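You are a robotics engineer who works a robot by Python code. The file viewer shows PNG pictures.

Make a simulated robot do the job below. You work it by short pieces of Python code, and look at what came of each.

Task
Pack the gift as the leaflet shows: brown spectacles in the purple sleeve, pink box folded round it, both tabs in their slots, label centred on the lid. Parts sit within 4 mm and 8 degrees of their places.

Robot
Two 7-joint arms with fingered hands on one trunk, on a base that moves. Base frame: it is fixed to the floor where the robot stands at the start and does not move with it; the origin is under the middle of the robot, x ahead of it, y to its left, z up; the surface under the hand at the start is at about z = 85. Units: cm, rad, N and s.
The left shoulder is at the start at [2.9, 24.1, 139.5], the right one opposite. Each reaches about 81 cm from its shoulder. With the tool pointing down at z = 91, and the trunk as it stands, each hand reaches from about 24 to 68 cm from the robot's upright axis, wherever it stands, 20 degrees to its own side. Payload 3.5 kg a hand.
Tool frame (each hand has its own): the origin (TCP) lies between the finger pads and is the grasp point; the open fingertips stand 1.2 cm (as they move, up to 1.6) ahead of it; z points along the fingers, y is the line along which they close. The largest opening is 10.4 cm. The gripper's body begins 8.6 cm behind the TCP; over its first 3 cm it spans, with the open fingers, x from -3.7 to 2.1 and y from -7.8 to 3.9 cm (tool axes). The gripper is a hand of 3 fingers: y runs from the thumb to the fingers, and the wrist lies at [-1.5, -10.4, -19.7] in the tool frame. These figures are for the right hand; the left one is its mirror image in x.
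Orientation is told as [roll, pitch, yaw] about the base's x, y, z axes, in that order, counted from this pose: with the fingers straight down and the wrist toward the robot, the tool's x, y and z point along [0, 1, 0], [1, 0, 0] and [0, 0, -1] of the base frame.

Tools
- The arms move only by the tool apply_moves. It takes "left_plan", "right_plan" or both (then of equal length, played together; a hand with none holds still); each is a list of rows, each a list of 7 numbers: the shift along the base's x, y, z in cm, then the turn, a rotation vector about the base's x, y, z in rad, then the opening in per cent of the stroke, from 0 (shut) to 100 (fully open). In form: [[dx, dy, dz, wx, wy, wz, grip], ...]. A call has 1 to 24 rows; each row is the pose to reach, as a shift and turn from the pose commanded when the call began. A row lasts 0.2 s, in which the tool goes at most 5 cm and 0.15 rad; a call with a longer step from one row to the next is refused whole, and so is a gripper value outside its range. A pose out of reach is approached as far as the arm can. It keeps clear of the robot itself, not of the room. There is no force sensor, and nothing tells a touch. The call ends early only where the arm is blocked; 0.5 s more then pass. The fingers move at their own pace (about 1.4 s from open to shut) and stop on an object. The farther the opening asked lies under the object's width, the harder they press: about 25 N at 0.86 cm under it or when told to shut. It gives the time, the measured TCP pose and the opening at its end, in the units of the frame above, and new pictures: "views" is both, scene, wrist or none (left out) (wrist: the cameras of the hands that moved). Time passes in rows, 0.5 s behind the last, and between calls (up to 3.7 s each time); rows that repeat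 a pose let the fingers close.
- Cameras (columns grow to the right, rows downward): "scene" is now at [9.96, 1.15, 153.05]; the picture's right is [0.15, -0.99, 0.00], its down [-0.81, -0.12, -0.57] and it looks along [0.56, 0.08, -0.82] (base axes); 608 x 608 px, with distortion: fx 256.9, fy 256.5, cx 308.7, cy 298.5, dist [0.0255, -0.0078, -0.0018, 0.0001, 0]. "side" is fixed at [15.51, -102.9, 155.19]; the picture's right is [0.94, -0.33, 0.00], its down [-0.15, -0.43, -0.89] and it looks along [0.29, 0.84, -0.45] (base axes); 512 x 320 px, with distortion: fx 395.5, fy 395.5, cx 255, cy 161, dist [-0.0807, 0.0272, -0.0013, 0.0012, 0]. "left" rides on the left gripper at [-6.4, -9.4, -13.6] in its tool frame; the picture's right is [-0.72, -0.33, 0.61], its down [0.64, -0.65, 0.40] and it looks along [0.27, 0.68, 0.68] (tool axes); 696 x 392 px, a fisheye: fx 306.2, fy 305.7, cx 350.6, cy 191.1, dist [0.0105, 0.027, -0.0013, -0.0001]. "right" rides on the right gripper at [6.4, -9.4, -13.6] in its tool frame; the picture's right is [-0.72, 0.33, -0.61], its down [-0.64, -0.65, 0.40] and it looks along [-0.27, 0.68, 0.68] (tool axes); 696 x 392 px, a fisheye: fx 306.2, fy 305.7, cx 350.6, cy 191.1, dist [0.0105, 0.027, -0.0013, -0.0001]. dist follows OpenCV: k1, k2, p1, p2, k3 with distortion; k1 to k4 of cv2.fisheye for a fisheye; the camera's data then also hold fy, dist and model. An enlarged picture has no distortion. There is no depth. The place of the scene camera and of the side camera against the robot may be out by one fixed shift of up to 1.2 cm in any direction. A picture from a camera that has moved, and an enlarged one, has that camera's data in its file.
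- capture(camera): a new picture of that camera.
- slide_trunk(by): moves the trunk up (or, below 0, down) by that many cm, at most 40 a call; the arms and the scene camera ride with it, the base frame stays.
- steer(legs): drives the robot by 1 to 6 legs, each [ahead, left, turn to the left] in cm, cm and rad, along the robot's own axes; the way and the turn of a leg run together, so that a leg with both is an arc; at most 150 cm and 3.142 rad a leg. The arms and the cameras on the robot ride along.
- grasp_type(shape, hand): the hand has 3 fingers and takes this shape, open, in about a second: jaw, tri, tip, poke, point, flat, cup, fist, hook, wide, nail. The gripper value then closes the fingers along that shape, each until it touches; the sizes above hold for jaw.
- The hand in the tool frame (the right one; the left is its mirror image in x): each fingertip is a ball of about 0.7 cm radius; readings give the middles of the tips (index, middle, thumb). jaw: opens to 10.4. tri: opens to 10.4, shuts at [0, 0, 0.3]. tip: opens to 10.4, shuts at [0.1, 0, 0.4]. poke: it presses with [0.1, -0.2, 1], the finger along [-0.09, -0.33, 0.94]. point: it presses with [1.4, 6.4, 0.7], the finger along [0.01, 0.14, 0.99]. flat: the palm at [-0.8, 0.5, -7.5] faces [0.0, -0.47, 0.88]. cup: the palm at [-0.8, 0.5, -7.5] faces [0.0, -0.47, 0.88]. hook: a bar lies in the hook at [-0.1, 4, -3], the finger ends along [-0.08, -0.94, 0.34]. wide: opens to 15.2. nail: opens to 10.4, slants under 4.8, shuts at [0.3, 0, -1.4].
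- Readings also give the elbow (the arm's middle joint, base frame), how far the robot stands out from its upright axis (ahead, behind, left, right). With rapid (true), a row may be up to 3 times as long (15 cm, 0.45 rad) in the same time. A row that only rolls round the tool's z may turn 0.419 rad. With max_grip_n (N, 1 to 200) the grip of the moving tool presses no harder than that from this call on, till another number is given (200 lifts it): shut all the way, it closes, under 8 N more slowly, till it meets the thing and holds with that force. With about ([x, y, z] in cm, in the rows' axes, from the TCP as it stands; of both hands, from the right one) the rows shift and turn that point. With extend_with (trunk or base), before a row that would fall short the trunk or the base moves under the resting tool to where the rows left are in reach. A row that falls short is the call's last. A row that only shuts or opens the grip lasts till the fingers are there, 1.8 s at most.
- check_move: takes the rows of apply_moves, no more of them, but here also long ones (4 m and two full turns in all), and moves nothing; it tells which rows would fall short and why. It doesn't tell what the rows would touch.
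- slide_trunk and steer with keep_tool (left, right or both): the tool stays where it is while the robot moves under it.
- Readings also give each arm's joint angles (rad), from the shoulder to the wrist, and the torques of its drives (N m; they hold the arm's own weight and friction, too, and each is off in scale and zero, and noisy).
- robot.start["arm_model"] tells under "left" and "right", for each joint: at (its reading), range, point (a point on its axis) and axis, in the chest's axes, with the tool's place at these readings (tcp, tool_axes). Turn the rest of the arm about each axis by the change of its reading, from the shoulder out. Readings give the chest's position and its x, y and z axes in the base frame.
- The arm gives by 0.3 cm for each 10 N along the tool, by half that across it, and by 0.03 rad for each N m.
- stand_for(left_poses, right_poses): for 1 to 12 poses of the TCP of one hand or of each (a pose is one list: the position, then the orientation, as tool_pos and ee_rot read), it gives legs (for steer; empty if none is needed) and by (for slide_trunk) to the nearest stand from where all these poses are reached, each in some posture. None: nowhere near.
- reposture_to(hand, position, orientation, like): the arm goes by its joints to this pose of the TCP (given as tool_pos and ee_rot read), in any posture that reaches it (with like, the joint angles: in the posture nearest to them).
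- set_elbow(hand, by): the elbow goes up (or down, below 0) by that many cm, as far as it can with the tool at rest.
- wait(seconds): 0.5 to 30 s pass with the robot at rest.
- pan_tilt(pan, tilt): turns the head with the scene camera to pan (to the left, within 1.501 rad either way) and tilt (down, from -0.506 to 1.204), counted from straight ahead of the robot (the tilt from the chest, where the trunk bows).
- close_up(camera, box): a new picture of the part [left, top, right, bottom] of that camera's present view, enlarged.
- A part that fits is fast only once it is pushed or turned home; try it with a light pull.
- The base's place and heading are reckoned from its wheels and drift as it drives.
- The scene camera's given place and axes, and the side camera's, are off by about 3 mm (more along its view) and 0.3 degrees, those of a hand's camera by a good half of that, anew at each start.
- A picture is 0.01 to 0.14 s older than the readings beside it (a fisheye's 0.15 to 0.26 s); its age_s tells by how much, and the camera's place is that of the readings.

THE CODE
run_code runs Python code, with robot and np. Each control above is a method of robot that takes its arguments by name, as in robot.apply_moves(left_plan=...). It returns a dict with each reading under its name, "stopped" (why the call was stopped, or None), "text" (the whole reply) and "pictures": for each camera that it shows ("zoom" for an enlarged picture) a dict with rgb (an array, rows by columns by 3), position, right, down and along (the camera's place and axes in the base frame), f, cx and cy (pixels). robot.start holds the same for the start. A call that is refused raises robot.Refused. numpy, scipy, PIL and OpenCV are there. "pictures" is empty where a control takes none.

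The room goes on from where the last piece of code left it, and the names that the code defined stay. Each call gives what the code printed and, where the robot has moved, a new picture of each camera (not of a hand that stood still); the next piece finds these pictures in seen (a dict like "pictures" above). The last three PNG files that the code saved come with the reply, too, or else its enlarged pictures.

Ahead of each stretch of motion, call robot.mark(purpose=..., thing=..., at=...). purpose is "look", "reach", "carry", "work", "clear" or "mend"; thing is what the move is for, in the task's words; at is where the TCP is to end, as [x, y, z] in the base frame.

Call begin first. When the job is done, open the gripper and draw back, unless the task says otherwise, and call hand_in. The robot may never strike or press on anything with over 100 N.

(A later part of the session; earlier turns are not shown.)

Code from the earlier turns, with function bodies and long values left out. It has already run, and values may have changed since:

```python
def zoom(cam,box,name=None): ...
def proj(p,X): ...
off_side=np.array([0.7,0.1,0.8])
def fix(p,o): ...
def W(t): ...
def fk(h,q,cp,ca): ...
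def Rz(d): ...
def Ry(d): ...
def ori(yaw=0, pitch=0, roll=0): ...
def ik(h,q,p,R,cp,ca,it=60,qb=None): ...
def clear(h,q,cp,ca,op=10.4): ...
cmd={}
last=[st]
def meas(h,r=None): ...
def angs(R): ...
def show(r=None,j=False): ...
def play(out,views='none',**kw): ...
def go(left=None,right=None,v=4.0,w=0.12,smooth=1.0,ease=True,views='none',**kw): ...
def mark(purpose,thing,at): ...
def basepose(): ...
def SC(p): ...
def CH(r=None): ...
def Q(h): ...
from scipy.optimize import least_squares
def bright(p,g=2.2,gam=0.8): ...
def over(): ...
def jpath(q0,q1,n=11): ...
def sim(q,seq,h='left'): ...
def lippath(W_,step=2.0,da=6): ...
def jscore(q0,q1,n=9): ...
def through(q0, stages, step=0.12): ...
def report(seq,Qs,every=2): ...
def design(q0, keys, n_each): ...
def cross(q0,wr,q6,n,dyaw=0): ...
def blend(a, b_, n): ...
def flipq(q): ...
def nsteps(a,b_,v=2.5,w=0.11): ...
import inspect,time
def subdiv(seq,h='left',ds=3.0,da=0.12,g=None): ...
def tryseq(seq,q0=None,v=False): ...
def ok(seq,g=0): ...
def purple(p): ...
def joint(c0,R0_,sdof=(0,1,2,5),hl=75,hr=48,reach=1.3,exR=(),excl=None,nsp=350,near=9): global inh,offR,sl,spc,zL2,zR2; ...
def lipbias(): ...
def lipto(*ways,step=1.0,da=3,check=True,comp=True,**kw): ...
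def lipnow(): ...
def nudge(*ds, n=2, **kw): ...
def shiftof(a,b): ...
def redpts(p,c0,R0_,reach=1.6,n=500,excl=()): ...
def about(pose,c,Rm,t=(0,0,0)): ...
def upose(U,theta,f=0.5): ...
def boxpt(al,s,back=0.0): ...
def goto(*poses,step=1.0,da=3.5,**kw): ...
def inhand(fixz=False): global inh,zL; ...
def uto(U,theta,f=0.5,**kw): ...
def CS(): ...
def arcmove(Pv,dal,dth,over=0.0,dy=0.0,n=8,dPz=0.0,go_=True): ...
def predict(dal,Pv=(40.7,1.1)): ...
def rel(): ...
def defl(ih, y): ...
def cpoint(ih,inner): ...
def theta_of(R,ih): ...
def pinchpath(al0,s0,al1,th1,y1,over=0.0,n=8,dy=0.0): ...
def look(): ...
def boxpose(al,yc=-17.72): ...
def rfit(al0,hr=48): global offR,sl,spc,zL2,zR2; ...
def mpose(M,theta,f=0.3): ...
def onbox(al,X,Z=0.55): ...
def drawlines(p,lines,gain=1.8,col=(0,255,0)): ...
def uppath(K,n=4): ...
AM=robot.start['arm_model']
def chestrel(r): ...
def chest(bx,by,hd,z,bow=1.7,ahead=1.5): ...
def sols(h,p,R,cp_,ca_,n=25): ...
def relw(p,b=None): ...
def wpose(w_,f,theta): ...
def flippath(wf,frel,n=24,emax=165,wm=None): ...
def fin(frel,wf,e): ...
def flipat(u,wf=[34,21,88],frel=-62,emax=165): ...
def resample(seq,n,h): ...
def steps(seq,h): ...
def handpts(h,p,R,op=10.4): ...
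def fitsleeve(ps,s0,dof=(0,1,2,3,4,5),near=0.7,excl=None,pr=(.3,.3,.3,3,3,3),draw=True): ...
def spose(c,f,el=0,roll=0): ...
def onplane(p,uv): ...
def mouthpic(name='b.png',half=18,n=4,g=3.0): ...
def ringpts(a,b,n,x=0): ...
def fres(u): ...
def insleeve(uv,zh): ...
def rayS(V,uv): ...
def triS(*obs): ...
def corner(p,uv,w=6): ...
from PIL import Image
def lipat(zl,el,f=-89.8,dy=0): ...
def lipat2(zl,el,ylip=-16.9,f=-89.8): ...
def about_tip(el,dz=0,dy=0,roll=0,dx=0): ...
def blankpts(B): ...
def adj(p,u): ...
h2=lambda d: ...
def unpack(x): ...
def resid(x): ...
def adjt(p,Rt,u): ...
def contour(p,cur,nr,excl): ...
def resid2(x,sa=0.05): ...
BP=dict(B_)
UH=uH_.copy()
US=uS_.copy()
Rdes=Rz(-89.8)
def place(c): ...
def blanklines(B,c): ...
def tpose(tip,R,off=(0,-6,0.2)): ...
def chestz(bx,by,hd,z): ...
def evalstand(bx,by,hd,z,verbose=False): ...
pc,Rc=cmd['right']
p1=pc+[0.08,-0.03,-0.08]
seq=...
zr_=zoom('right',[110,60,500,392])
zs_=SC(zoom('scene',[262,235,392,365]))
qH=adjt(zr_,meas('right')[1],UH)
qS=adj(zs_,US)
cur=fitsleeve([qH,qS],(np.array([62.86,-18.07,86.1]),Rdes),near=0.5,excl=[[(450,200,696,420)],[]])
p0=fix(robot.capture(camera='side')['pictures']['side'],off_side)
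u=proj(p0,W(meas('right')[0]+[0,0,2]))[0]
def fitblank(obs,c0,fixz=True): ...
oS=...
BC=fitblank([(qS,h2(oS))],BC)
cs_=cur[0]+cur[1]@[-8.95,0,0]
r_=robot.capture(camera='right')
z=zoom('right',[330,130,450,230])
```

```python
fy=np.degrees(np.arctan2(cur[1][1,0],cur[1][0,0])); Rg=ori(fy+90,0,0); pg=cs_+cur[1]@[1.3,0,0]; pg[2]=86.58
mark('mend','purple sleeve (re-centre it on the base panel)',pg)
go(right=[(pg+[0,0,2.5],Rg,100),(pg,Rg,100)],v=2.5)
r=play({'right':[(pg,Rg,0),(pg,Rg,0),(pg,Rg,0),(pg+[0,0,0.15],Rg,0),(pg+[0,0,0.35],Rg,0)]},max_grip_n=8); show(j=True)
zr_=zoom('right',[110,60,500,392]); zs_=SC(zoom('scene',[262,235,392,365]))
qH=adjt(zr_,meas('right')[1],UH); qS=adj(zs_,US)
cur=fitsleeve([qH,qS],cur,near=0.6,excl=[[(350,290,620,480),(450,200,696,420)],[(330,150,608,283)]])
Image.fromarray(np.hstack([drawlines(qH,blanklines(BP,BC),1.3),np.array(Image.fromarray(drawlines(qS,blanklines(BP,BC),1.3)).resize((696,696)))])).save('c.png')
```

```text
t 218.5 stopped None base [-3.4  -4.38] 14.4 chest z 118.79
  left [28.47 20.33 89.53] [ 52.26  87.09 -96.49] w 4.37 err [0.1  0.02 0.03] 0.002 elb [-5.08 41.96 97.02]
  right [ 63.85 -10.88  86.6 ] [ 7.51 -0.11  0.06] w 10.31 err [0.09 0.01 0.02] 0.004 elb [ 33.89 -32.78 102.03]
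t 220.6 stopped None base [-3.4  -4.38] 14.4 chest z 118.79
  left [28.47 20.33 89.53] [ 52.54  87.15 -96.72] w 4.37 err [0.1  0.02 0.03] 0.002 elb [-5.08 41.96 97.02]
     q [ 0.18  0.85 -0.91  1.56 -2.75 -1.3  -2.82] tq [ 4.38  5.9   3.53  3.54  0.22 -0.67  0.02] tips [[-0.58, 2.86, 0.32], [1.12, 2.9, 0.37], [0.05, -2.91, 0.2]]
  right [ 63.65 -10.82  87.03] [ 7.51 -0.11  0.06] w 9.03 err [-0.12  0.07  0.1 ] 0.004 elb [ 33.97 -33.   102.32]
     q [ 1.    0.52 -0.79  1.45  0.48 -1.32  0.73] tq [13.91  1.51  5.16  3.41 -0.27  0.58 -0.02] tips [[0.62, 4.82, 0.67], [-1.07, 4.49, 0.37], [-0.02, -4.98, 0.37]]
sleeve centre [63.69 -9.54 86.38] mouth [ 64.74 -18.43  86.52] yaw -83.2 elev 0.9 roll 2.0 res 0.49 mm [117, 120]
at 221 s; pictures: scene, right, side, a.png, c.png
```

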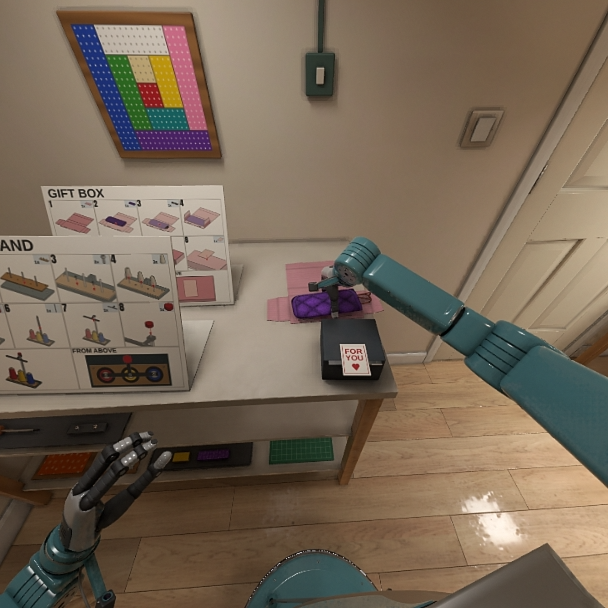

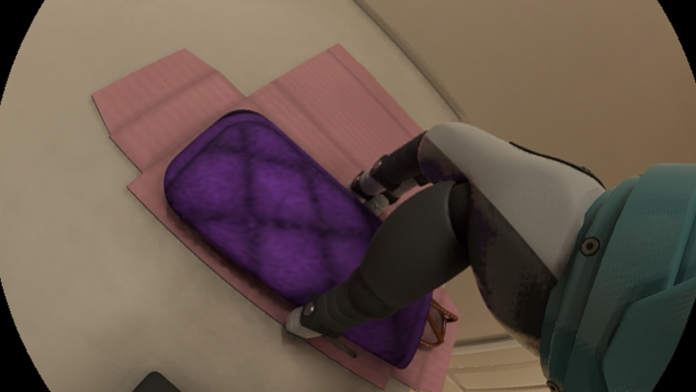

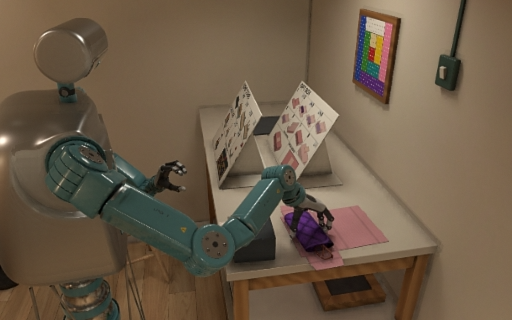

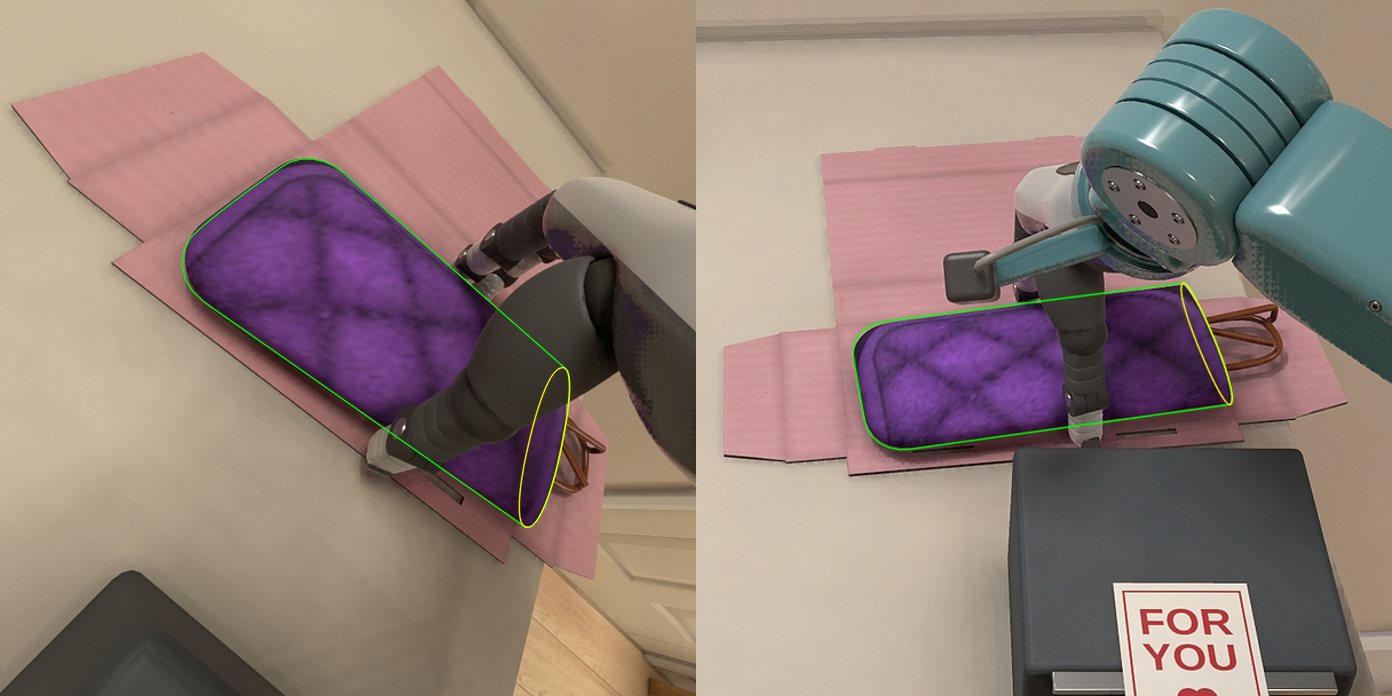

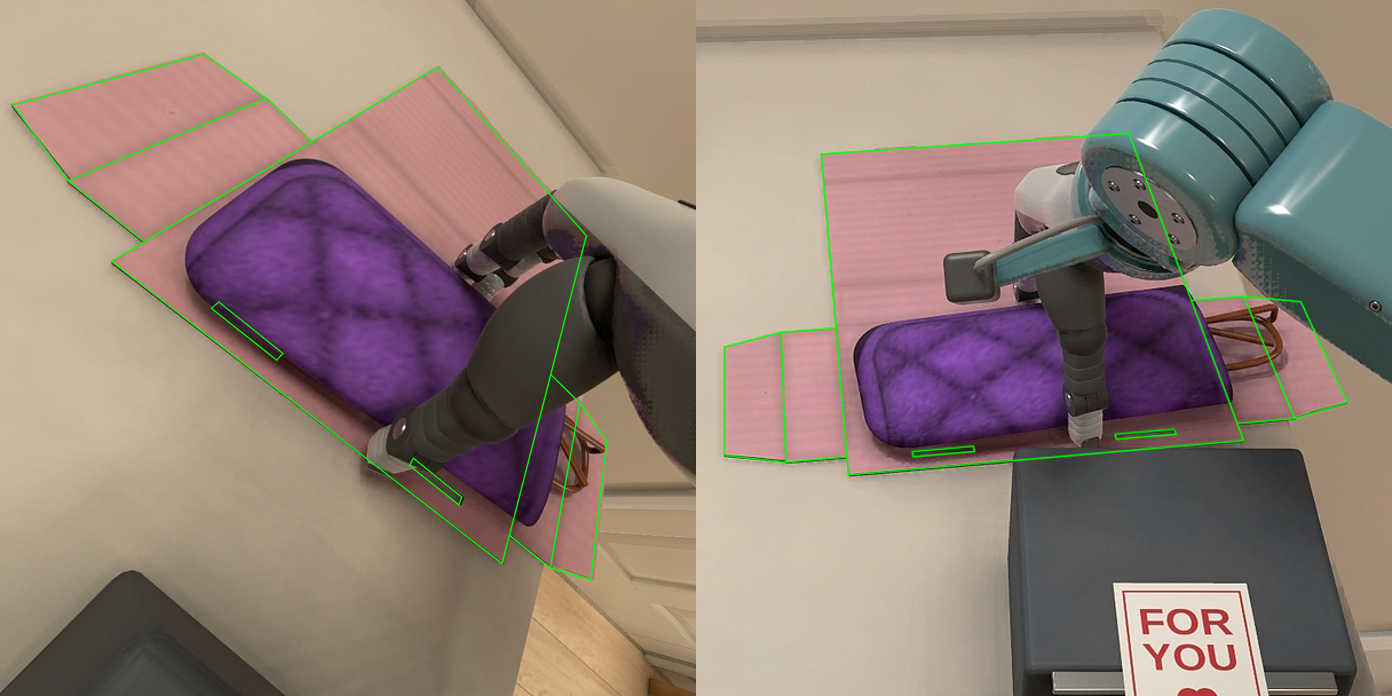

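```python
pc,Rc=cmd['right']; pm,_=meas('right'); cs_=cur[0]+cur[1]@[-8.95,0,0]; fy=np.degrees(np.arctan2(cur[1][1,0],cur[1][0,0]))
def mv(u,dz):
    dR=Rz(u*(BC[3]-90-fy)); c=cs_+u*np.r_[BC[:2]-cs_[:2],0]+[0,0,dz]; return (c+dR@(pc-cs_),dR@Rc,0)
seq=[mv(0.4,0.1),mv(0.85,0.1),mv(1,0),mv(1,-0.15)]
mark('mend','purple sleeve (re-centre it on the base panel)',seq[-1][0])
r=play({'right':seq}); show(j=True)
zr_=zoom('right',[110,60,500,392]); zs_=SC(zoom('scene',[262,235,392,365]))
qH=adjt(zr_,meas('right')[1],UH); qS=adj(zs_,US)
Rd=Rz(BC[3]-90); cur=fitsleeve([qH,qS],(BC[:3]+Rd@[8.95,0,1.25],Rd),near=0.5,excl=[[(350,290,620,480),(450,200,696,420)],[(330,150,608,283)]])
cs_=cur[0]+cur[1]@[-8.95,0,0]; print('sleeve rel',Rz(-BC[3])@(cs_-BC[:3]),np.degrees(np.arctan2(cur[1][1,0],cur[1][0,0]))+90-BC[3])
Image.fromarray(np.hstack([drawlines(qH,blanklines(BP,BC),1.3),np.array(Image.fromarray(drawlines(qS,blanklines(BP,BC),1.3)).resize((696,696)))])).save('c.png')
```

```text
t 221.7 stopped None base [-3.4  -4.38] 14.4 chest z 118.79
  left [28.47 20.33 89.52] [ 52.32  87.09 -96.66] w 4.37 err [0.1  0.02 0.02] 0.003 elb [-5.08 41.96 97.02]
     q [ 0.18  0.85 -0.91  1.56 -2.75 -1.3  -2.82] tq [ 4.46  5.86  3.52  3.46  0.24 -0.66  0.03] tips [[-0.58, 2.86, 0.32], [1.12, 2.9, 0.37], [0.05, -2.91, 0.2]]
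  right [ 64.46 -10.56  86.75] [ 4.59 -0.17 -0.06] w 8.82 err [-0.01  0.18 -0.03] 0.004 elb [ 34.42 -31.98 102.44]
     q [ 1.01  0.49 -0.79  1.41  0.45 -1.33  0.77] tq [13.26  1.64  4.76  3.46 -0.44  0.55  0.05] tips [[0.62, 4.92, 0.6], [-1.07, 4.49, 0.37], [0.06, -4.91, 0.37]]
sleeve centre [64.64 -9.29 86.35] mouth [ 65.2  -18.22  86.14] yaw -86.4 elev -1.3 roll 1.9 res 0.59 mm [115, 120]
sleeve rel [0.18 0.09 1.4 ] 0.11578170762966788
at 222 s; pictures: scene, right, side, a.png, c.png
```

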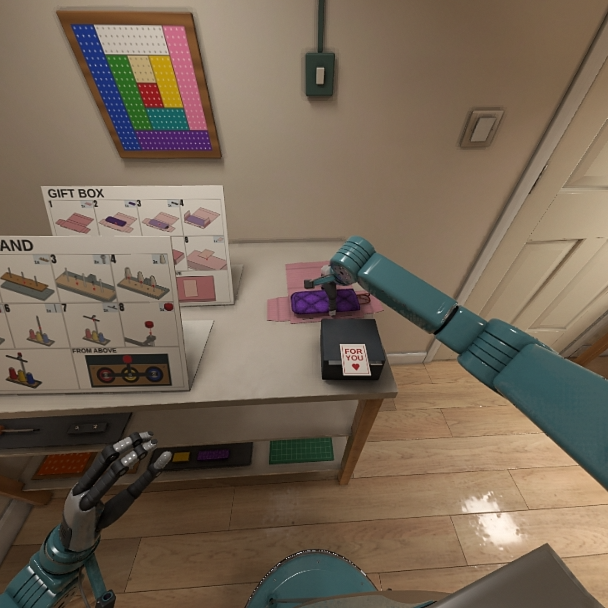

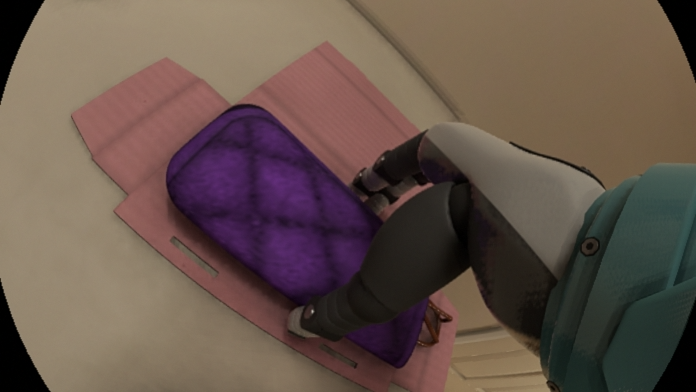

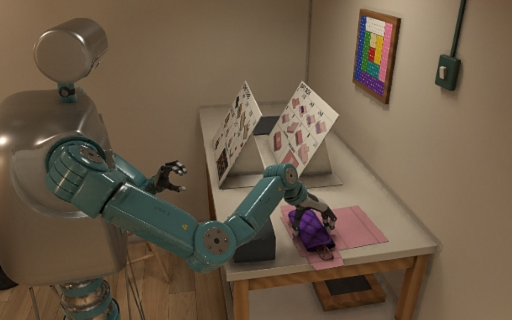

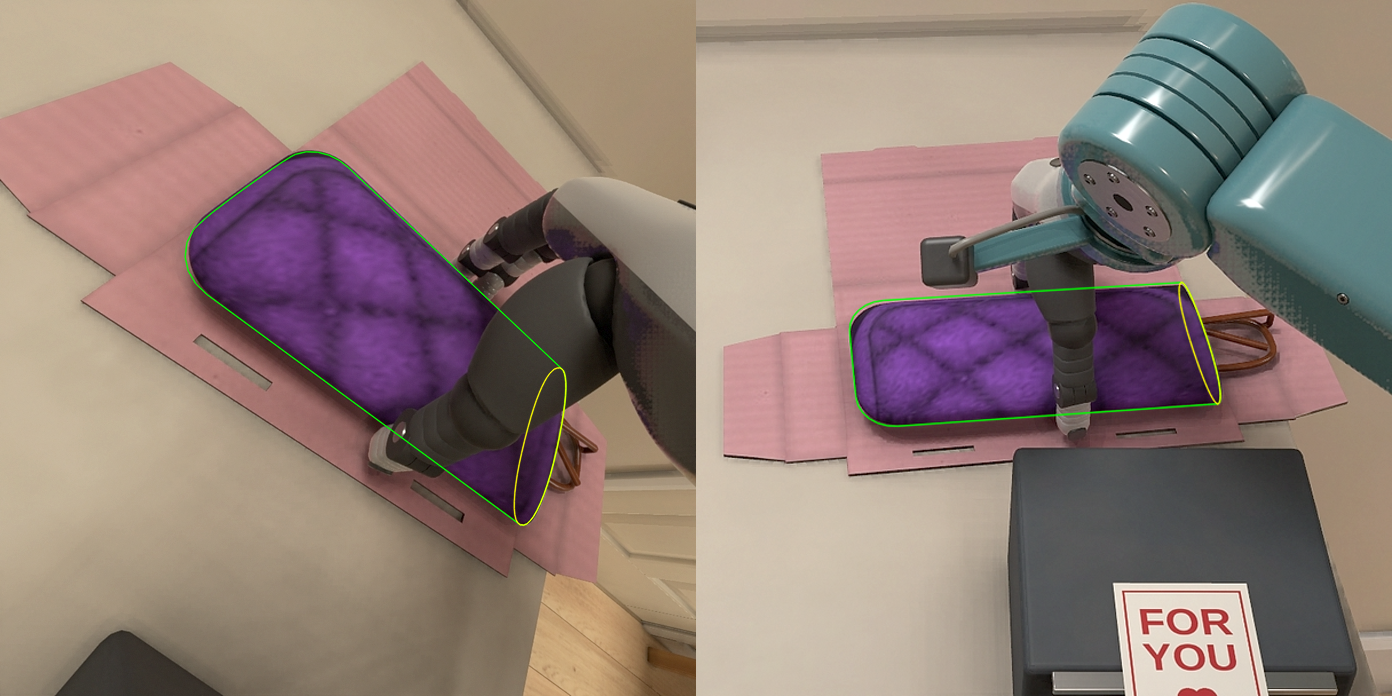

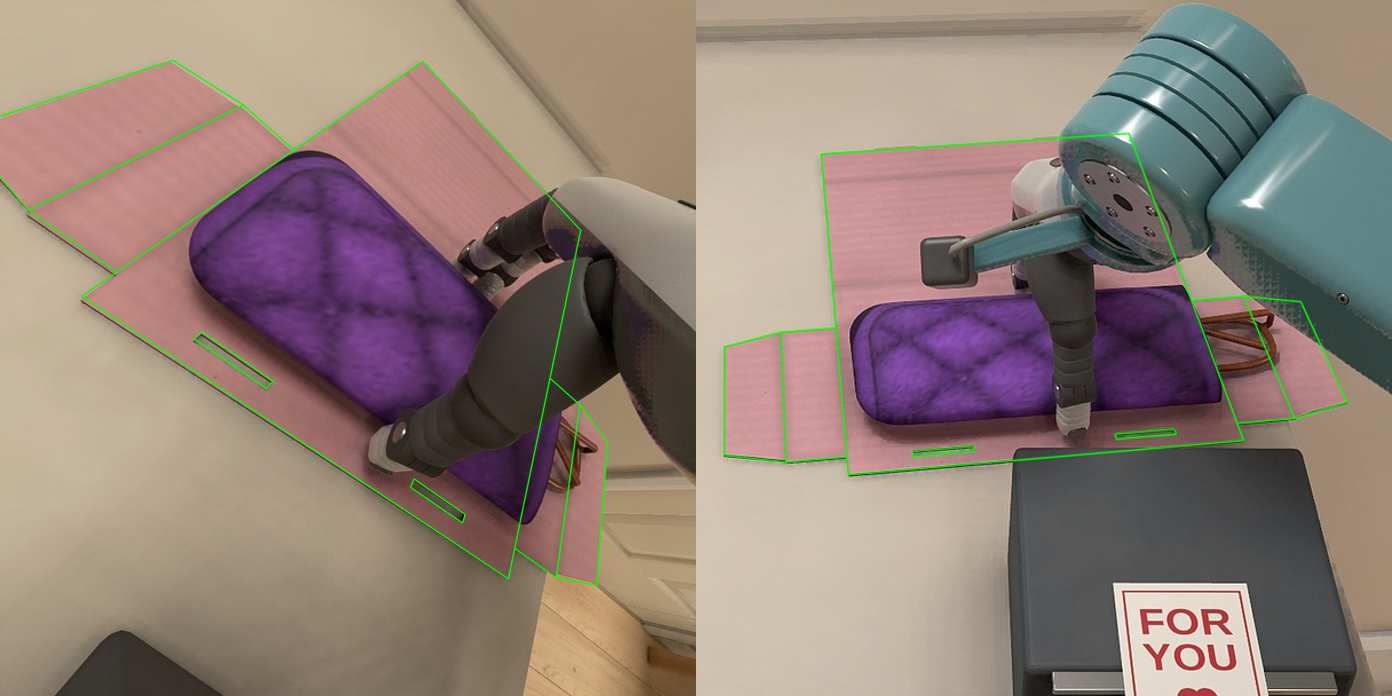

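```python
pc,Rc=cmd['right']; p1=pc+[-0.14,-0.08,0.0]
mark('clear','purple sleeve',p1+[0,0,7])
seq=[(p1,Rc,0),(p1,Rc,0),(p1,Rc,93),(p1+[0,0,0.3],Rc,93),(p1+[0,0,1.5],Rc,93),(p1+[0,0,4],Rc,100),(p1+[0,0,6],Rc,100),(p1+[0,0,7],Rc,100)]
r=play({'right':seq}); show(j=True)
zr_=zoom('right',[110,60,500,392]); zs_=SC(zoom('scene',[262,235,392,365]))
qH=adjt(zr_,meas('right')[1],UH); qS=adj(zs_,US)
cur=fitsleeve([qH,qS],(BC[:3]+Rd@[8.95,0,1.16],Rd),near=0.5,excl=[[(450,200,696,420)],[]])
cs_=cur[0]+cur[1]@[-8.95,0,0]; print('sleeve rel',Rz(-BC[3])@(cs_-BC[:3]),np.degrees(np.arctan2(cur[1][1,0],cur[1][0,0]))+90-BC[3])
Image.fromarray(np.hstack([drawlines(qH,blanklines(BP,BC),1.3),np.array(Image.fromarray(drawlines(qS,blanklines(BP,BC),1.3)).resize((696,696)))])).save('c.png')
```

```text
t 224.5 stopped None base [-3.4  -4.38] 14.4 chest z 118.8
  left [28.47 20.34 89.52] [ 52.72  87.03 -96.83] w 4.37 err [0.1  0.03 0.02] 0.001 elb [-5.28 42.09 97.09]
     q [ 0.18  0.85 -0.91  1.56 -2.75 -1.3  -2.82] tq [ 4.19  5.67  3.45  3.57  0.22 -0.66  0.04] tips [[-0.58, 2.86, 0.32], [1.12, 2.9, 0.37], [0.05, -2.91, 0.2]]
  right [ 64.24 -10.9   93.82] [ 4.59 -0.17 -0.06] w 9.64 err [-0.09 -0.08  0.04] 0.004 elb [ 35.8  -32.2  104.46]
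     q [ 1.1   0.51 -0.74  1.5   0.51 -1.49  0.74] tq [14.02  1.25  4.88  3.29 -0.29  0.37 -0.01] tips [[0.61, 5.81, 0.38], [-1.13, 5.86, 0.38], [0.01, -6.0, 0.17]]
sleeve centre [64.24 -9.47 86.17] mouth [ 64.91 -18.4   86.06] yaw -85.7 elev -0.7 roll 1.4 res 0.46 mm [123, 152]
sleeve rel [-0.23 -0.07  1.22] 0.8110378856098093
at 226 s; pictures: scene, right, side, a.png, c.png
```

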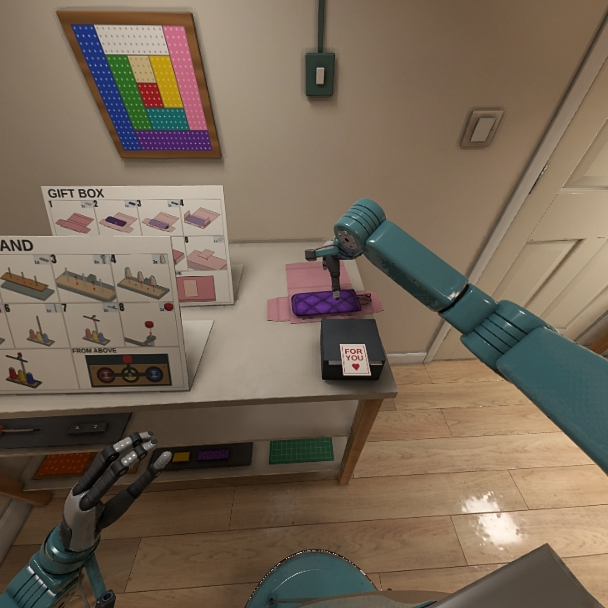

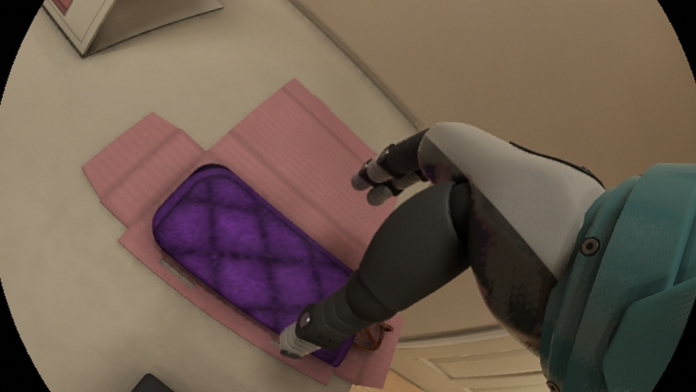

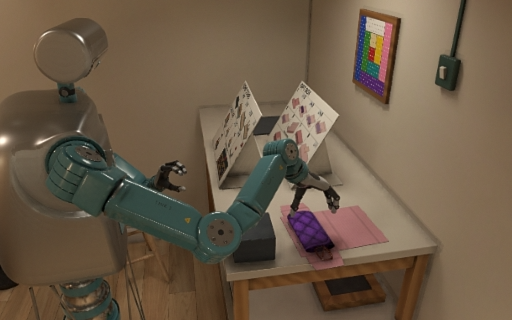

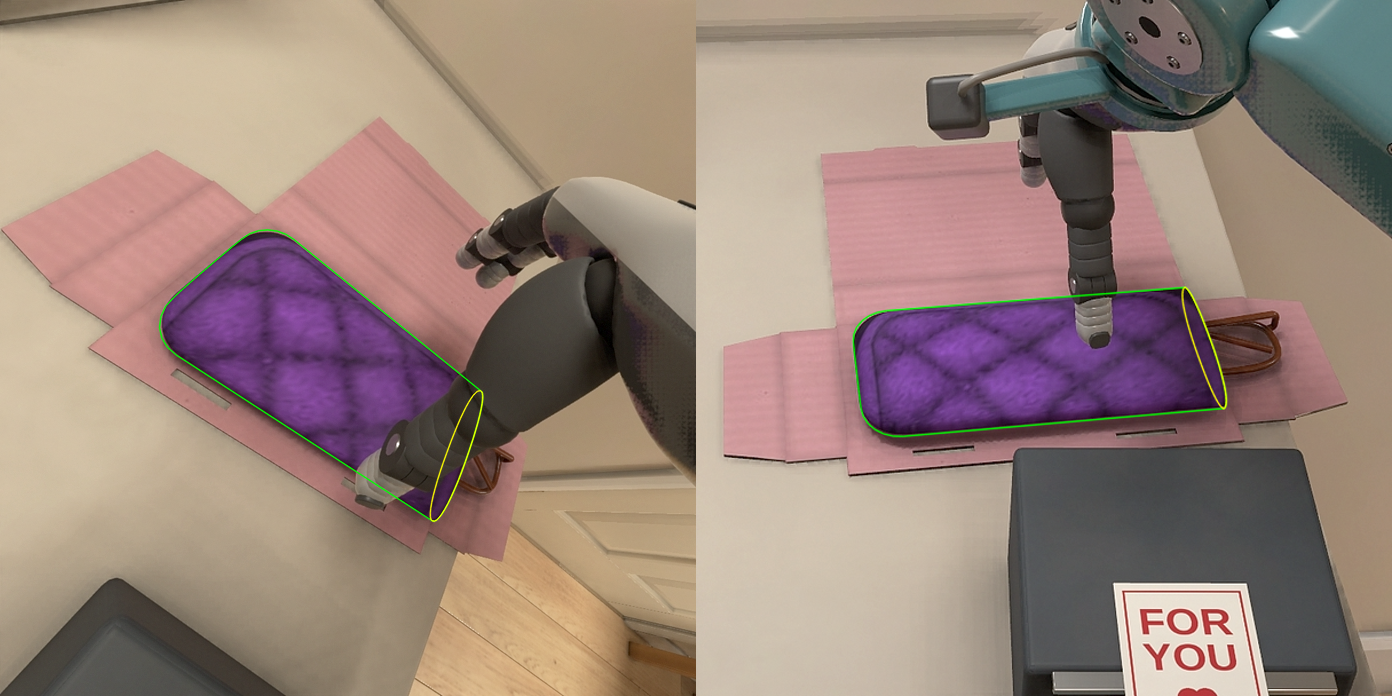

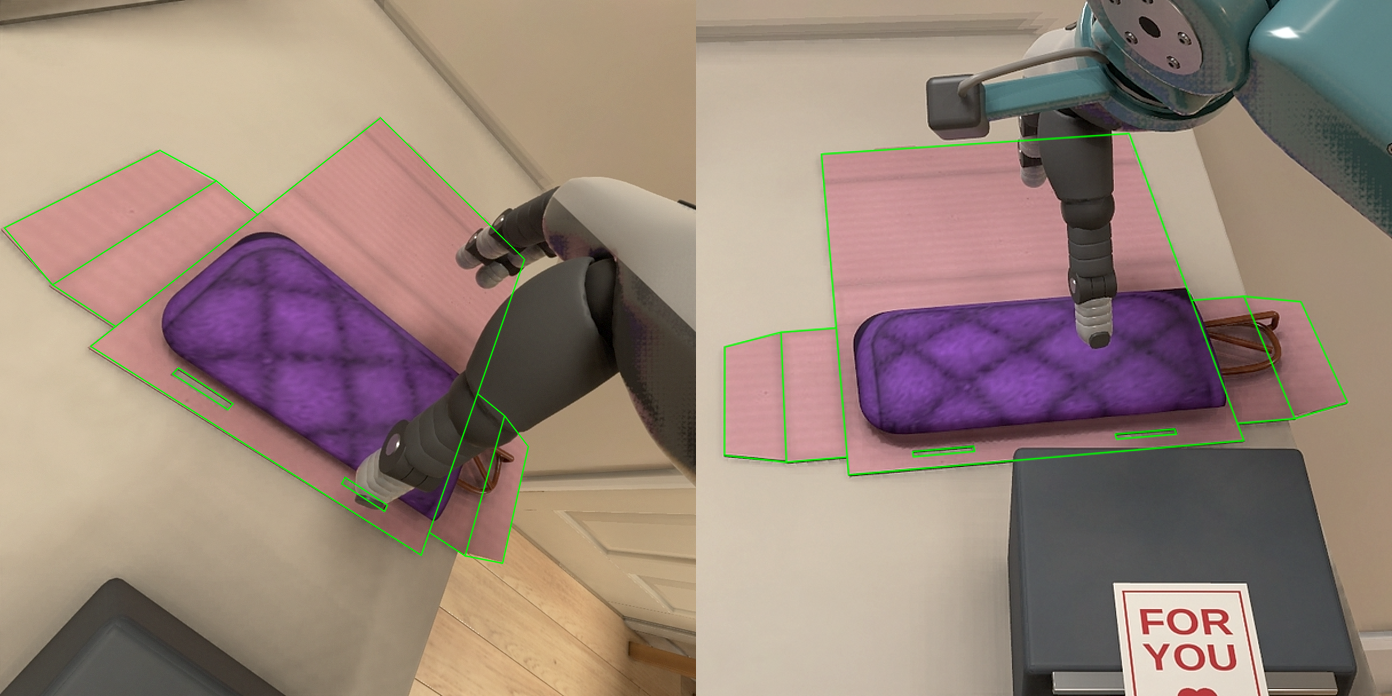

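```python
def frame(d,n):
    d=np.array(d,float); d/=np.linalg.norm(d); n=np.array(n,float); n=n-d*(n@d); n/=np.linalg.norm(n); return np.stack([np.cross(n,d),n,d],1)
FD={'right':np.array([0.01,0.14,0.99]),'left':np.array([-0.01,0.14,0.99])}; FT={'right':np.array([1.39,6.3,0.0]),'left':np.array([-1.39,6.3,0.0])}
def fR(az,slope,rho,h='right'):
    # finger heading az (deg, 90=+e2), slope down, rho: 0 back of finger faces to the finger's right, 90 down
    d=Rz(az)@Ry(slope)@[1,0,0]; n=Rz(az)@Ry(slope)@[0,-np.cos(np.radians(rho)),-np.sin(np.radians(rho))]
    return frame(d,n)@frame(FD[h],[0,1,0]).T
def fpose(tip,az,slope,rho,h='right'):
    R=fR(az,slope,rho,h); return np.array(tip,float)-R@FT[h],R
print(angs(fR(90,0,0)),angs(fR(90,0,60)),angs(fR(90,30,90)))
KR=[fpose([65.5,-26,86.2],93,0,55),fpose([64.8,-17,86.1],93,0,55),fpose([65,-23.7,83.8],93,0,55),fpose([65,-19,90],93,20,45),([64.7,-14,88.3],ori(10,10,25)),fpose([74,-20,84],93,0,55),fpose([68,-17,94],100,20,40),([62,-14,90],ori(20,10,20))]
KL=[([64.3,-5,88.3],ori(-10,15,-15)),([63.3,3.5,84.3],ori(-60,0)),([63,-2,90],ori(-60,5)),([59,-3,86],ori(-10,35)),([58.5,-4,87.5],ori(-10,45))]
for st_ in ((12,-6,0),(12,-12,0),(8,-12,0),(12,-12,10),(8,-12,10),(12,-18,15),(8,-18,15),(12,-20,25)):
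    for z in (118.8,126):
        print(st_,z,[tuple(float(x) for x in a) for a in evalstand(*st_,z)])
```

```text
[ 8.05 -0.   89.42] [ 15.79 -59.04 103.05] [-90.   -68.05  -0.58]
(12, -6, 0) 118.8 [(0.0, 0.48, 1.01), (0.0, 0.43, 1.68)]
(12, -6, 0) 126 [(0.0, 0.2, 0.23), (0.0, 0.58, 1.46)]
(12, -12, 0) 118.8 [(0.0, 0.53, 1.1), (0.0, 0.33, 1.69)]
(12, -12, 0) 126 [(0.0, 0.53, 0.56), (0.0, 0.6, 1.47)]
(8, -12, 0) 118.8 [(0.0, 0.55, 0.76), (0.0, 0.45, 1.49)]
(8, -12, 0) 126 [(2.79, 0.3, 0.33), (0.0, 0.54, 1.25)]
(12, -12, 10) 118.8 [(0.0, 0.36, 1.33), (0.0, 0.47, 1.48)]
(12, -12, 10) 126 [(0.0, 0.55, 0.95), (0.0, 0.49, 1.23)]
(8, -12, 10) 118.8 [(0.0, 0.51, 1.09), (0.0, 0.6, 1.24)]
(8, -12, 10) 126 [(0.0, 0.51, 0.55), (0.0, 0.41, 0.94)]
(12, -18, 15) 118.8 [(0.0, 0.34, 1.46), (0.0, 0.48, 1.33)]
(12, -18, 15) 126 [(0.0, 0.54, 1.12), (0.0, 0.54, 1.06)]
(8, -18, 15) 118.8 [(0.0, 0.5, 1.25), (0.0, 0.61, 1.05)]
(8, -18, 15) 126 [(0.0, 0.69, 0.83), (0.0, 0.48, 0.67)]
(12, -20, 25) 118.8 [(0.0, 0.21, 1.62), (0.0, 0.56, 0.99)]
(12, -20, 25) 126 [(0.0, 0.42, 1.32), (0.0, 0.41, 0.57)]
at 226 s; pictures: none, as the robot has not moved
```

```python
print(evalstand(9,-12,8,118.8,True))
cp,ca=CH(); bx,by,hd=basepose(); ST=(9,-12,8)
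def tonow(p,R):  # pose now that rides to (p,R) at the new stand
    d=Rz(hd-ST[2]); return np.array([bx,by,0])+d@(np.array(p,float)-[ST[0],ST[1],0]),d@R
pLn,RLn=tonow([48,4,101],ori(-10,15,-10)); print(pLn,angs(RLn))
for m,q,pts in sols('left',pLn,RLn,cp,ca,30)[:8]: print(round(m,2),q,pts[3],clear('left',q,cp,ca,4))
print(Q('left'))
```

```text
right 0 [ 0.31  0.49  0.1   1.55  1.58 -1.39  1.19] err 0.00 elb [ 29. -48.  93.] wr [ 57. -48.  96.] (np.float64(4.6), 'ftip', 'table')
right 1 [ 0.32  0.37 -0.04  1.68  1.41 -1.27  1.34] err 0.00 elb [ 29. -44.  91.] wr [ 56. -39.  96.] (np.float64(1.4), 'fing', 'table')
right 2 [ 0.29  0.45  0.06  1.54  1.54 -1.34  1.16] err 0.00 elb [ 28. -47.  92.] wr [ 56. -46.  94.] (np.float64(3.1), 'ftip', 'table')
right 3 [ 0.39  0.51 -0.14  1.94  1.15 -1.35  1.51] err 0.00 elb [ 31. -48.  94.] wr [ 54. -37. 105.] (np.float64(4.2), 'ftip', 'table')
right 4 [ 0.6   0.5  -0.62  1.92  0.45 -1.07  0.86] err 0.00 elb [ 35. -46.  95.] wr [ 53. -26. 103.] (np.float64(1.1), 'ttip', 'table')
right 5 [ 0.66  0.43 -0.21  1.1   1.6  -1.24  1.06] err 0.00 elb [ 37. -44.  96.] wr [ 65. -42.  94.] (np.float64(9.0), 'thumb', 'table')
right 6 [ 0.63  0.61 -0.31  1.78  1.35 -1.28  1.37] err 0.00 elb [ 36. -49.  98.] wr [ 59. -37. 108.] (np.float64(8.6), 'ttip', 'disp')
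right 7 [ 0.69  0.61 -0.73  2.01  0.58 -1.1   0.8 ] err 0.00 elb [ 37. -48.  98.] wr [ 52. -26. 106.] (np.float64(0.9), 'thumb', 'disp')
left 0 [ 0.75  0.27 -0.81  1.74  0.34 -1.06  0.68] err 0.00 elb [30. 21. 95.] wr [ 51.   4. 104.] (np.float64(0.7), 'ttip', 'table')
left 1 [ 1.09  0.45 -1.03  1.35  1.29 -1.08 -0.52] err 0.00 elb [ 35.  27. 103.] wr [ 59.  13. 104.] (np.float64(-3.1), 'fore', 'cone')
left 2 [ 1.14  0.4  -1.02  1.48  1.25 -1.09 -0.35] err 0.00 elb [ 36.  26. 104.] wr [ 58.   9. 109.] (np.float64(0.3), 'fore', 'cone')
left 3 [ 0.34  0.29 -0.82  1.98 -0.43 -0.87  0.79] err 0.00 elb [20. 21. 90.] wr [40.  2. 96.] (np.float64(-1.5), 'cam', 'disp')
left 4 [ 0.23  0.25 -0.79  1.97 -0.71 -0.69  0.92] err 0.00 elb [17. 19. 89.] wr [38.  1. 94.] (np.float64(-1.1), 'thumb', 'table')
[(np.float64(0.0), np.float64(0.51), np.float64(1.1)), (np.float64(0.0), np.float64(0.53), np.float64(1.35))]
[ 33.56  15.9  101.  ] [ -3.56  15.   -10.  ]
[ 0.18  0.85 -0.91  1.56 -2.75 -1.3  -2.82]
at 226 s; pictures: none, as the robot has not moved
```

```python
print(evalstand(9,-19,6,118.8,True))
ST=(9,-19,6); cp,ca=CH(); q0=Q('left'); res_=[]
for P_ in ([52,-2,98],[50,0,96],[48,-2,96],[54,-2,100]):
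  for pit in (20,35,50):
    pLn,RLn=tonow(P_,ori(-10,pit,-10))
    S_=sols('left',pLn,RLn,cp,ca,14)
    for m,q,pts in S_:
        if m<0.2: continue
        cl=min((clear('left',q0+(q-q0)*u,cp,ca,4) for u in np.linspace(0,1,13)))
        res_.append((float(cl[0]),cl[1:],P_,pit,round(float(m),2),q.round(2),round(float(np.abs(q-q0).max()),2)))
res_.sort(key=lambda a:-a[0])
for a in res_[:14]: print(a)
```

```text
right 0 [ 0.37  0.34 -0.02  1.6   1.41 -1.34  1.29] err 0.00 elb [ 29. -51.  91.] wr [ 57. -48.  96.] (np.float64(4.6), 'ftip', 'table')
right 1 [ 0.39  0.2  -0.16  1.65  1.23 -1.23  1.4 ] err 0.00 elb [ 29. -47.  90.] wr [ 56. -39.  96.] (np.float64(1.4), 'fing', 'table')
right 2 [ 0.35  0.29 -0.06  1.57  1.37 -1.29  1.25] err 0.00 elb [ 28. -50.  91.] wr [ 56. -46.  94.] (np.float64(3.1), 'ftip', 'table')
right 3 [ 0.5   0.31 -0.29  1.9   0.95 -1.37  1.58] err 0.00 elb [ 32. -49.  92.] wr [ 54. -37. 105.] (np.float64(4.2), 'ftip', 'table')
right 4 [ 0.74  0.31 -0.8   1.77  0.32 -1.09  0.97] err 0.00 elb [ 37. -48.  95.] wr [ 53. -26. 103.] (np.float64(1.1), 'ttip', 'table')
right 5 [ 0.71  0.27 -0.28  1.09  1.47 -1.16  1.13] err 0.00 elb [ 38. -47.  95.] wr [ 65. -42.  94.] (np.float64(9.0), 'thumb', 'table')
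right 6 [ 0.73  0.41 -0.45  1.73  1.17 -1.28  1.47] err 0.00 elb [ 38. -51.  97.] wr [ 59. -37. 108.] (np.float64(8.6), 'ttip', 'disp')
right 7 [ 0.85  0.41 -0.92  1.87  0.47 -1.13  0.92] err 0.00 elb [ 40. -50.  98.] wr [ 52. -26. 106.] (np.float64(0.9), 'thumb', 'disp')
left 0 [ 0.72  0.5  -0.73  1.83  0.51 -0.99  0.63] err 0.00 elb [29. 20. 97.] wr [ 51.   4. 104.] (np.float64(0.7), 'ttip', 'table')
left 1 [ 1.06  0.63 -0.98  1.37  1.42 -1.09 -0.67] err 0.00 elb [ 33.  24. 104.] wr [ 59.  13. 104.] (np.float64(-1.8), 'fore', 'cone')
left 2 [ 1.1   0.61 -0.96  1.53  1.38 -1.09 -0.48] err 0.00 elb [ 34.  23. 105.] wr [ 58.   9. 109.] (np.float64(1.6), 'fore', 'cone')
left 3 [ 0.24  0.47 -0.63  2.07 -0.27 -0.77  0.73] err 0.00 elb [17. 18. 91.] wr [40.  2. 96.] (np.float64(-1.5), 'cam', 'disp')
left 4 [ 0.11  0.39 -0.57  2.07 -0.52 -0.56  0.81] err 0.00 elb [14. 16. 90.] wr [38.  1. 94.] (np.float64(-1.1), 'thumb', 'table')
[(np.float64(0.0), np.float64(0.6), np.float64(1.09)), (np.float64(0.0), np.float64(0.44), np.float64(1.37))]
at 226 s; pictures: none, as the robot has not moved
```

```python
res_=[]; t0=time.time()
for P_ in ([56,-2,97],[58,-4,98],[54,0,95],[60,-4,100]):
  for pit in (15,35,55):
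    pLn,RLn=tonow(P_,ori(-10,pit,-10))
    S_=sols('left',pLn,RLn,cp,ca,10)
    print(P_,pit,pLn,[round(float(s[0]),2) for s in S_])
    for m,q,pts in S_:
        cl=min((clear('left',q0+(q-q0)*u,cp,ca,4) for u in np.linspace(0,1,13)))
        res_.append((float(cl[0]),cl[1:],P_,pit,round(float(m),2),q.round(2),round(float(np.abs(q-q0).max()),2)))
res_.sort(key=lambda a:-a[0])
for a in res_[:14]: print(a)
print(time.time()-t0, fk('left',q0,cp,ca)[0], fk('left',q0,cp,ca)[2])
```

```text
[56, -2, 97] 15 [40.6  19.34 97.  ] [0.21, 0.21, 0.21, 0.21, 0.21, 0.19, 0.18]
[56, -2, 97] 35 [40.6  19.34 97.  ] [0.12, 0.12, 0.12, 0.12, 0.12, 0.12, 0.12, 0.08, 0.0]
[56, -2, 97] 55 [40.6  19.34 97.  ] [0.21, 0.21, 0.21, 0.21, 0.21, 0.21, 0.15]
[58, -4, 98] 15 [42.87 17.66 98.  ] [0.29, 0.29, 0.29, 0.29, 0.18, 0.18, 0.17, 0.11]
[58, -4, 98] 35 [42.87 17.66 98.  ] [0.18, 0.18, 0.18, 0.18, 0.18, 0.18]
[58, -4, 98] 55 [42.87 17.66 98.  ] [0.25, 0.25, 0.25, 0.25, 0.21, 0.16]
[54, 0, 95] 15 [38.33 21.03 95.  ] [0.16, 0.16, 0.16, 0.15, 0.15, 0.15, 0.14, 0.13]
[54, 0, 95] 35 [38.33 21.03 95.  ] [0.1, 0.1, 0.1, 0.1, 0.1, 0.1, 0.09, 0.06, 0.01]
[54, 0, 95] 55 [38.33 21.03 95.  ] [0.22, 0.22, 0.22, 0.22, 0.22, 0.22, 0.22, 0.16, 0.16]
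[60, -4, 100] 15 [ 44.85  17.95 100.  ] [0.36, 0.36, 0.36, 0.36, 0.36, 0.36, 0.32, 0.18, 0.18, 0.17]
[60, -4, 100] 35 [ 44.85  17.95 100.  ] [0.23, 0.23, 0.23, 0.23, 0.23, 0.17, 0.17, 0.17]
[60, -4, 100] 55 [ 44.85  17.95 100.  ] [0.22, 0.19, 0.15, 0.13, 0.09]
(3.3, ('ftip', 'table'), [54, 0, 95], 35, 0.09, array([-1.07,  2.36,  0.49,  2.42,  2.68,  1.14, -0.76]), 5.42)
(3.3, ('ftip', 'cone'), [54, 0, 95], 35, 0.06, array([ 0.07,  0.38, -0.19,  2.42, -2.8 ,  0.95, -2.9 ]), 2.25)
(3.1, ('ttip', 'table'), [56, -2, 97], 35, 0.0, array([ 0.2 ,  0.33, -0.27,  2.39, -2.86,  1.05, -2.86]), 2.35)
(3.1, ('ftip', 'cone'), [54, 0, 95], 35, 0.1, array([ 1.87,  0.96, -2.39,  2.42, -0.42, -1.04,  2.14]), 4.96)
(3.1, ('ttip', 'table'), [54, 0, 95], 35, 0.01, array([ 0.1 ,  0.5 , -0.26,  2.42, -2.85,  0.91, -2.75]), 2.21)
(2.9, ('ftip', 'cone'), [54, 0, 95], 15, 0.13, array([-0.82,  2.44,  0.52,  2.36,  0.11, -0.75,  2.24]), 5.07)
(2.7, ('ftip', 'cone'), [58, -4, 98], 55, 0.25, array([ 1.1 ,  0.93, -1.62,  2.26, -0.79, -0.99,  1.9 ]), 4.72)
(2.7, ('ftip', 'cone'), [54, 0, 95], 15, 0.14, array([-1.02,  2.26,  0.77,  2.36,  0.28, -0.8 ,  1.91]), 4.73)
(2.4, ('fing', 'cone'), [54, 0, 95], 15, 0.15, array([ 0.33, -0.23,  0.07,  2.36,  0.22, -1.72, -0.24]), 2.97)
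(2.0, ('fing', 'cone'), [54, 0, 95], 15, 0.15, array([ 0.33, -0.05, -0.02,  2.36,  0.3 , -1.67, -0.06]), 3.05)
(1.9, ('ftip', 'cone'), [54, 0, 95], 55, 0.22, array([-0.05,  0.65, -0.39,  2.3 , -0.52, -0.33,  1.09]), 3.92)
(1.8, ('ftip', 'cone'), [60, -4, 100], 15, 0.36, array([ 1.33,  0.8 , -1.22,  2.15, -2.46,  1.16, -2.01]), 2.46)
(1.7, ('ftip', 'cone'), [56, -2, 97], 15, 0.18, array([-0.98,  2.35,  0.82,  2.3 ,  0.39, -0.79,  1.91]), 4.73)
(1.6, ('ftip', 'cone'), [54, 0, 95], 35, 0.1, array([ 0.21,  0.75, -0.46,  2.42,  0.14, -0.85,  0.75]), 3.58)
29.547821521759033 [28.34 20.28 89.62] [[ -0.81  14.49 118.51]
 [ -2.46  20.98 118.51]
 [ -3.92  27.62 112.53]
 [ -5.2   42.08  96.94]
 [  0.91  41.14  89.91]
 [ 14.93  34.66  78.96]
 [ 18.18  31.74  82.3 ]]
at 226 s; pictures: none, as the robot has not moved
```

```python
res_=[]
for Pn in ([42,4,100],[44,8,100],[38,4,100],[34,2,98],[30,0,96],[40,0,103],[34,6,96]):
  for pit in (10,30,50):
   for yw in (-20,):
    RLn=ori(yw,pit,-10)
    for qs_ in ([0.6,0.5,-0.7,2.0,0.2,-1.1,0.6],[0.4,0.1,-0.4,2.0,0.2,-1.1,0.3]):
        q,ep,er,pts=ik('left',np.array(qs_),np.array(Pn,float),RLn,cp,ca,80)
        if ep+20*er>0.05: continue
        rg=np.array(AM['left']['range']); m=np.minimum(q-rg[:,0],rg[:,1]-q).min()
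        cl=min((clear('left',q0+(q-q0)*u,cp,ca,4)+(round(u,2),) for u in np.linspace(0,1,13)))
        res_.append((float(cl[0]),cl[1:],Pn,pit,round(float(m),2),q.round(2),pts[3].round(0)))
res_.sort(key=lambda a:-a[0])
for a in res_[:16]: print(a)
q=res_[0][5]
for u in np.linspace(0,1,9): t,R,pts,_=fk('left',q0+(q-q0)*u,cp,ca); print(t.round(0),pts[5].round(0))
```

```text
(3.2, ('ftip', 'table', np.float64(0.75)), [30, 0, 96], 10, 0.06, array([ 0.39, -0.05, -0.79,  2.46,  0.1 , -1.82,  0.36]), array([ 7., 20., 90.]))
(3.0, ('fing', 'table', np.float64(0.58)), [30, 0, 96], 50, 0.05, array([ 0.04,  0.43, -0.94,  2.47, -0.44, -0.62,  0.66]), array([-6., 31., 90.]))
(2.4, ('ftip', 'cone', np.float64(0.67)), [34, 2, 98], 50, 0.07, array([ 0.2 ,  0.44, -0.87,  2.45, -0.24, -0.68,  0.64]), array([-2., 32., 90.]))
(1.7, ('ftip', 'cone', np.float64(0.75)), [34, 2, 98], 30, 0.02, array([ 0.24,  0.1 , -0.68,  2.5 ,  0.12, -1.33,  0.23]), array([ 2., 23., 89.]))
(1.7, ('ftip', 'cone', np.float64(0.75)), [30, 0, 96], 10, 0.06, array([ 0.65,  0.17, -0.96,  2.46,  0.27, -1.75,  0.72]), array([12., 28., 93.]))
(1.6, ('ftip', 'cone', np.float64(0.67)), [34, 6, 96], 50, 0.09, array([ 0.12,  0.57, -0.75,  2.43, -0.16, -0.51,  0.65]), array([-5., 36., 92.]))
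(1.5, ('ftip', 'cone', np.float64(0.75)), [34, 2, 98], 30, 0.02, array([ 0.5 ,  0.35, -0.9 ,  2.5 ,  0.11, -1.28,  0.63]), array([ 7., 32., 92.]))
(1.2, ('ftip', 'cone', np.float64(0.75)), [34, 6, 96], 30, 0.01, array([ 0.18,  0.23, -0.55,  2.5 ,  0.27, -1.21,  0.2 ]), array([-0., 27., 89.]))
(1.1, ('fing', 'cone', np.float64(0.75)), [34, 2, 98], 10, 0.15, array([ 0.53, -0.05, -0.67,  2.36,  0.25, -1.84,  0.35]), array([11., 21., 92.]))
(1.1, ('ftip', 'cone', np.float64(0.75)), [34, 6, 96], 30, 0.01, array([ 0.43,  0.51, -0.8 ,  2.5 ,  0.2 , -1.12,  0.61]), array([ 4., 36., 93.]))
(1.0, ('fing', 'cone', np.float64(0.75)), [34, 6, 96], 10, 0.12, array([ 0.47,  0.08, -0.57,  2.4 ,  0.36, -1.75,  0.31]), array([ 9., 25., 91.]))
(0.6, ('ftip', 'table', np.float64(0.67)), [30, 0, 96], 50, 0.05, array([-0.19,  0.24, -0.74,  2.47, -0.06, -0.54,  0.11]), array([-11.,  24.,  90.]))
(0.1, ('fing', 'cone', np.float64(0.67)), [40, 0, 103], 50, 0.17, array([ 0.5 ,  0.29, -0.88,  2.34, -0.07, -0.86,  0.61]), array([ 7., 30., 91.]))
(0.0, ('ftip', 'cone', np.float64(0.75)), [38, 4, 100], 50, 0.12, array([ 0.35,  0.45, -0.8 ,  2.39, -0.05, -0.71,  0.62]), array([ 2., 34., 92.]))
(-0.1, ('fing', 'table', np.float64(0.58)), [34, 2, 98], 50, 0.07, array([-0.02,  0.23, -0.66,  2.45,  0.09, -0.65,  0.12]), array([-6., 25., 89.]))
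(-0.3, ('ftip', 'cone', np.float64(0.75)), [38, 4, 100], 30, 0.11, array([ 0.4 ,  0.09, -0.58,  2.4 ,  0.27, -1.36,  0.24]), array([ 7., 25., 90.]))
[28. 20. 90.] [15. 35. 79.]
[31. 22. 98.] [18. 29. 81.]
[ 32.  27. 103.] [20. 23. 85.]
[ 33.  32. 103.] [22. 19. 89.]
[34. 34. 99.] [23. 15. 94.]
[35. 30. 93.] [23. 12. 99.]
[36. 21. 90.] [ 22.  10. 104.]
[34. 10. 91.] [ 21.   9. 109.]
[30. -0. 96.] [ 19.   9. 113.]
at 226 s; pictures: none, as the robot has not moved
```

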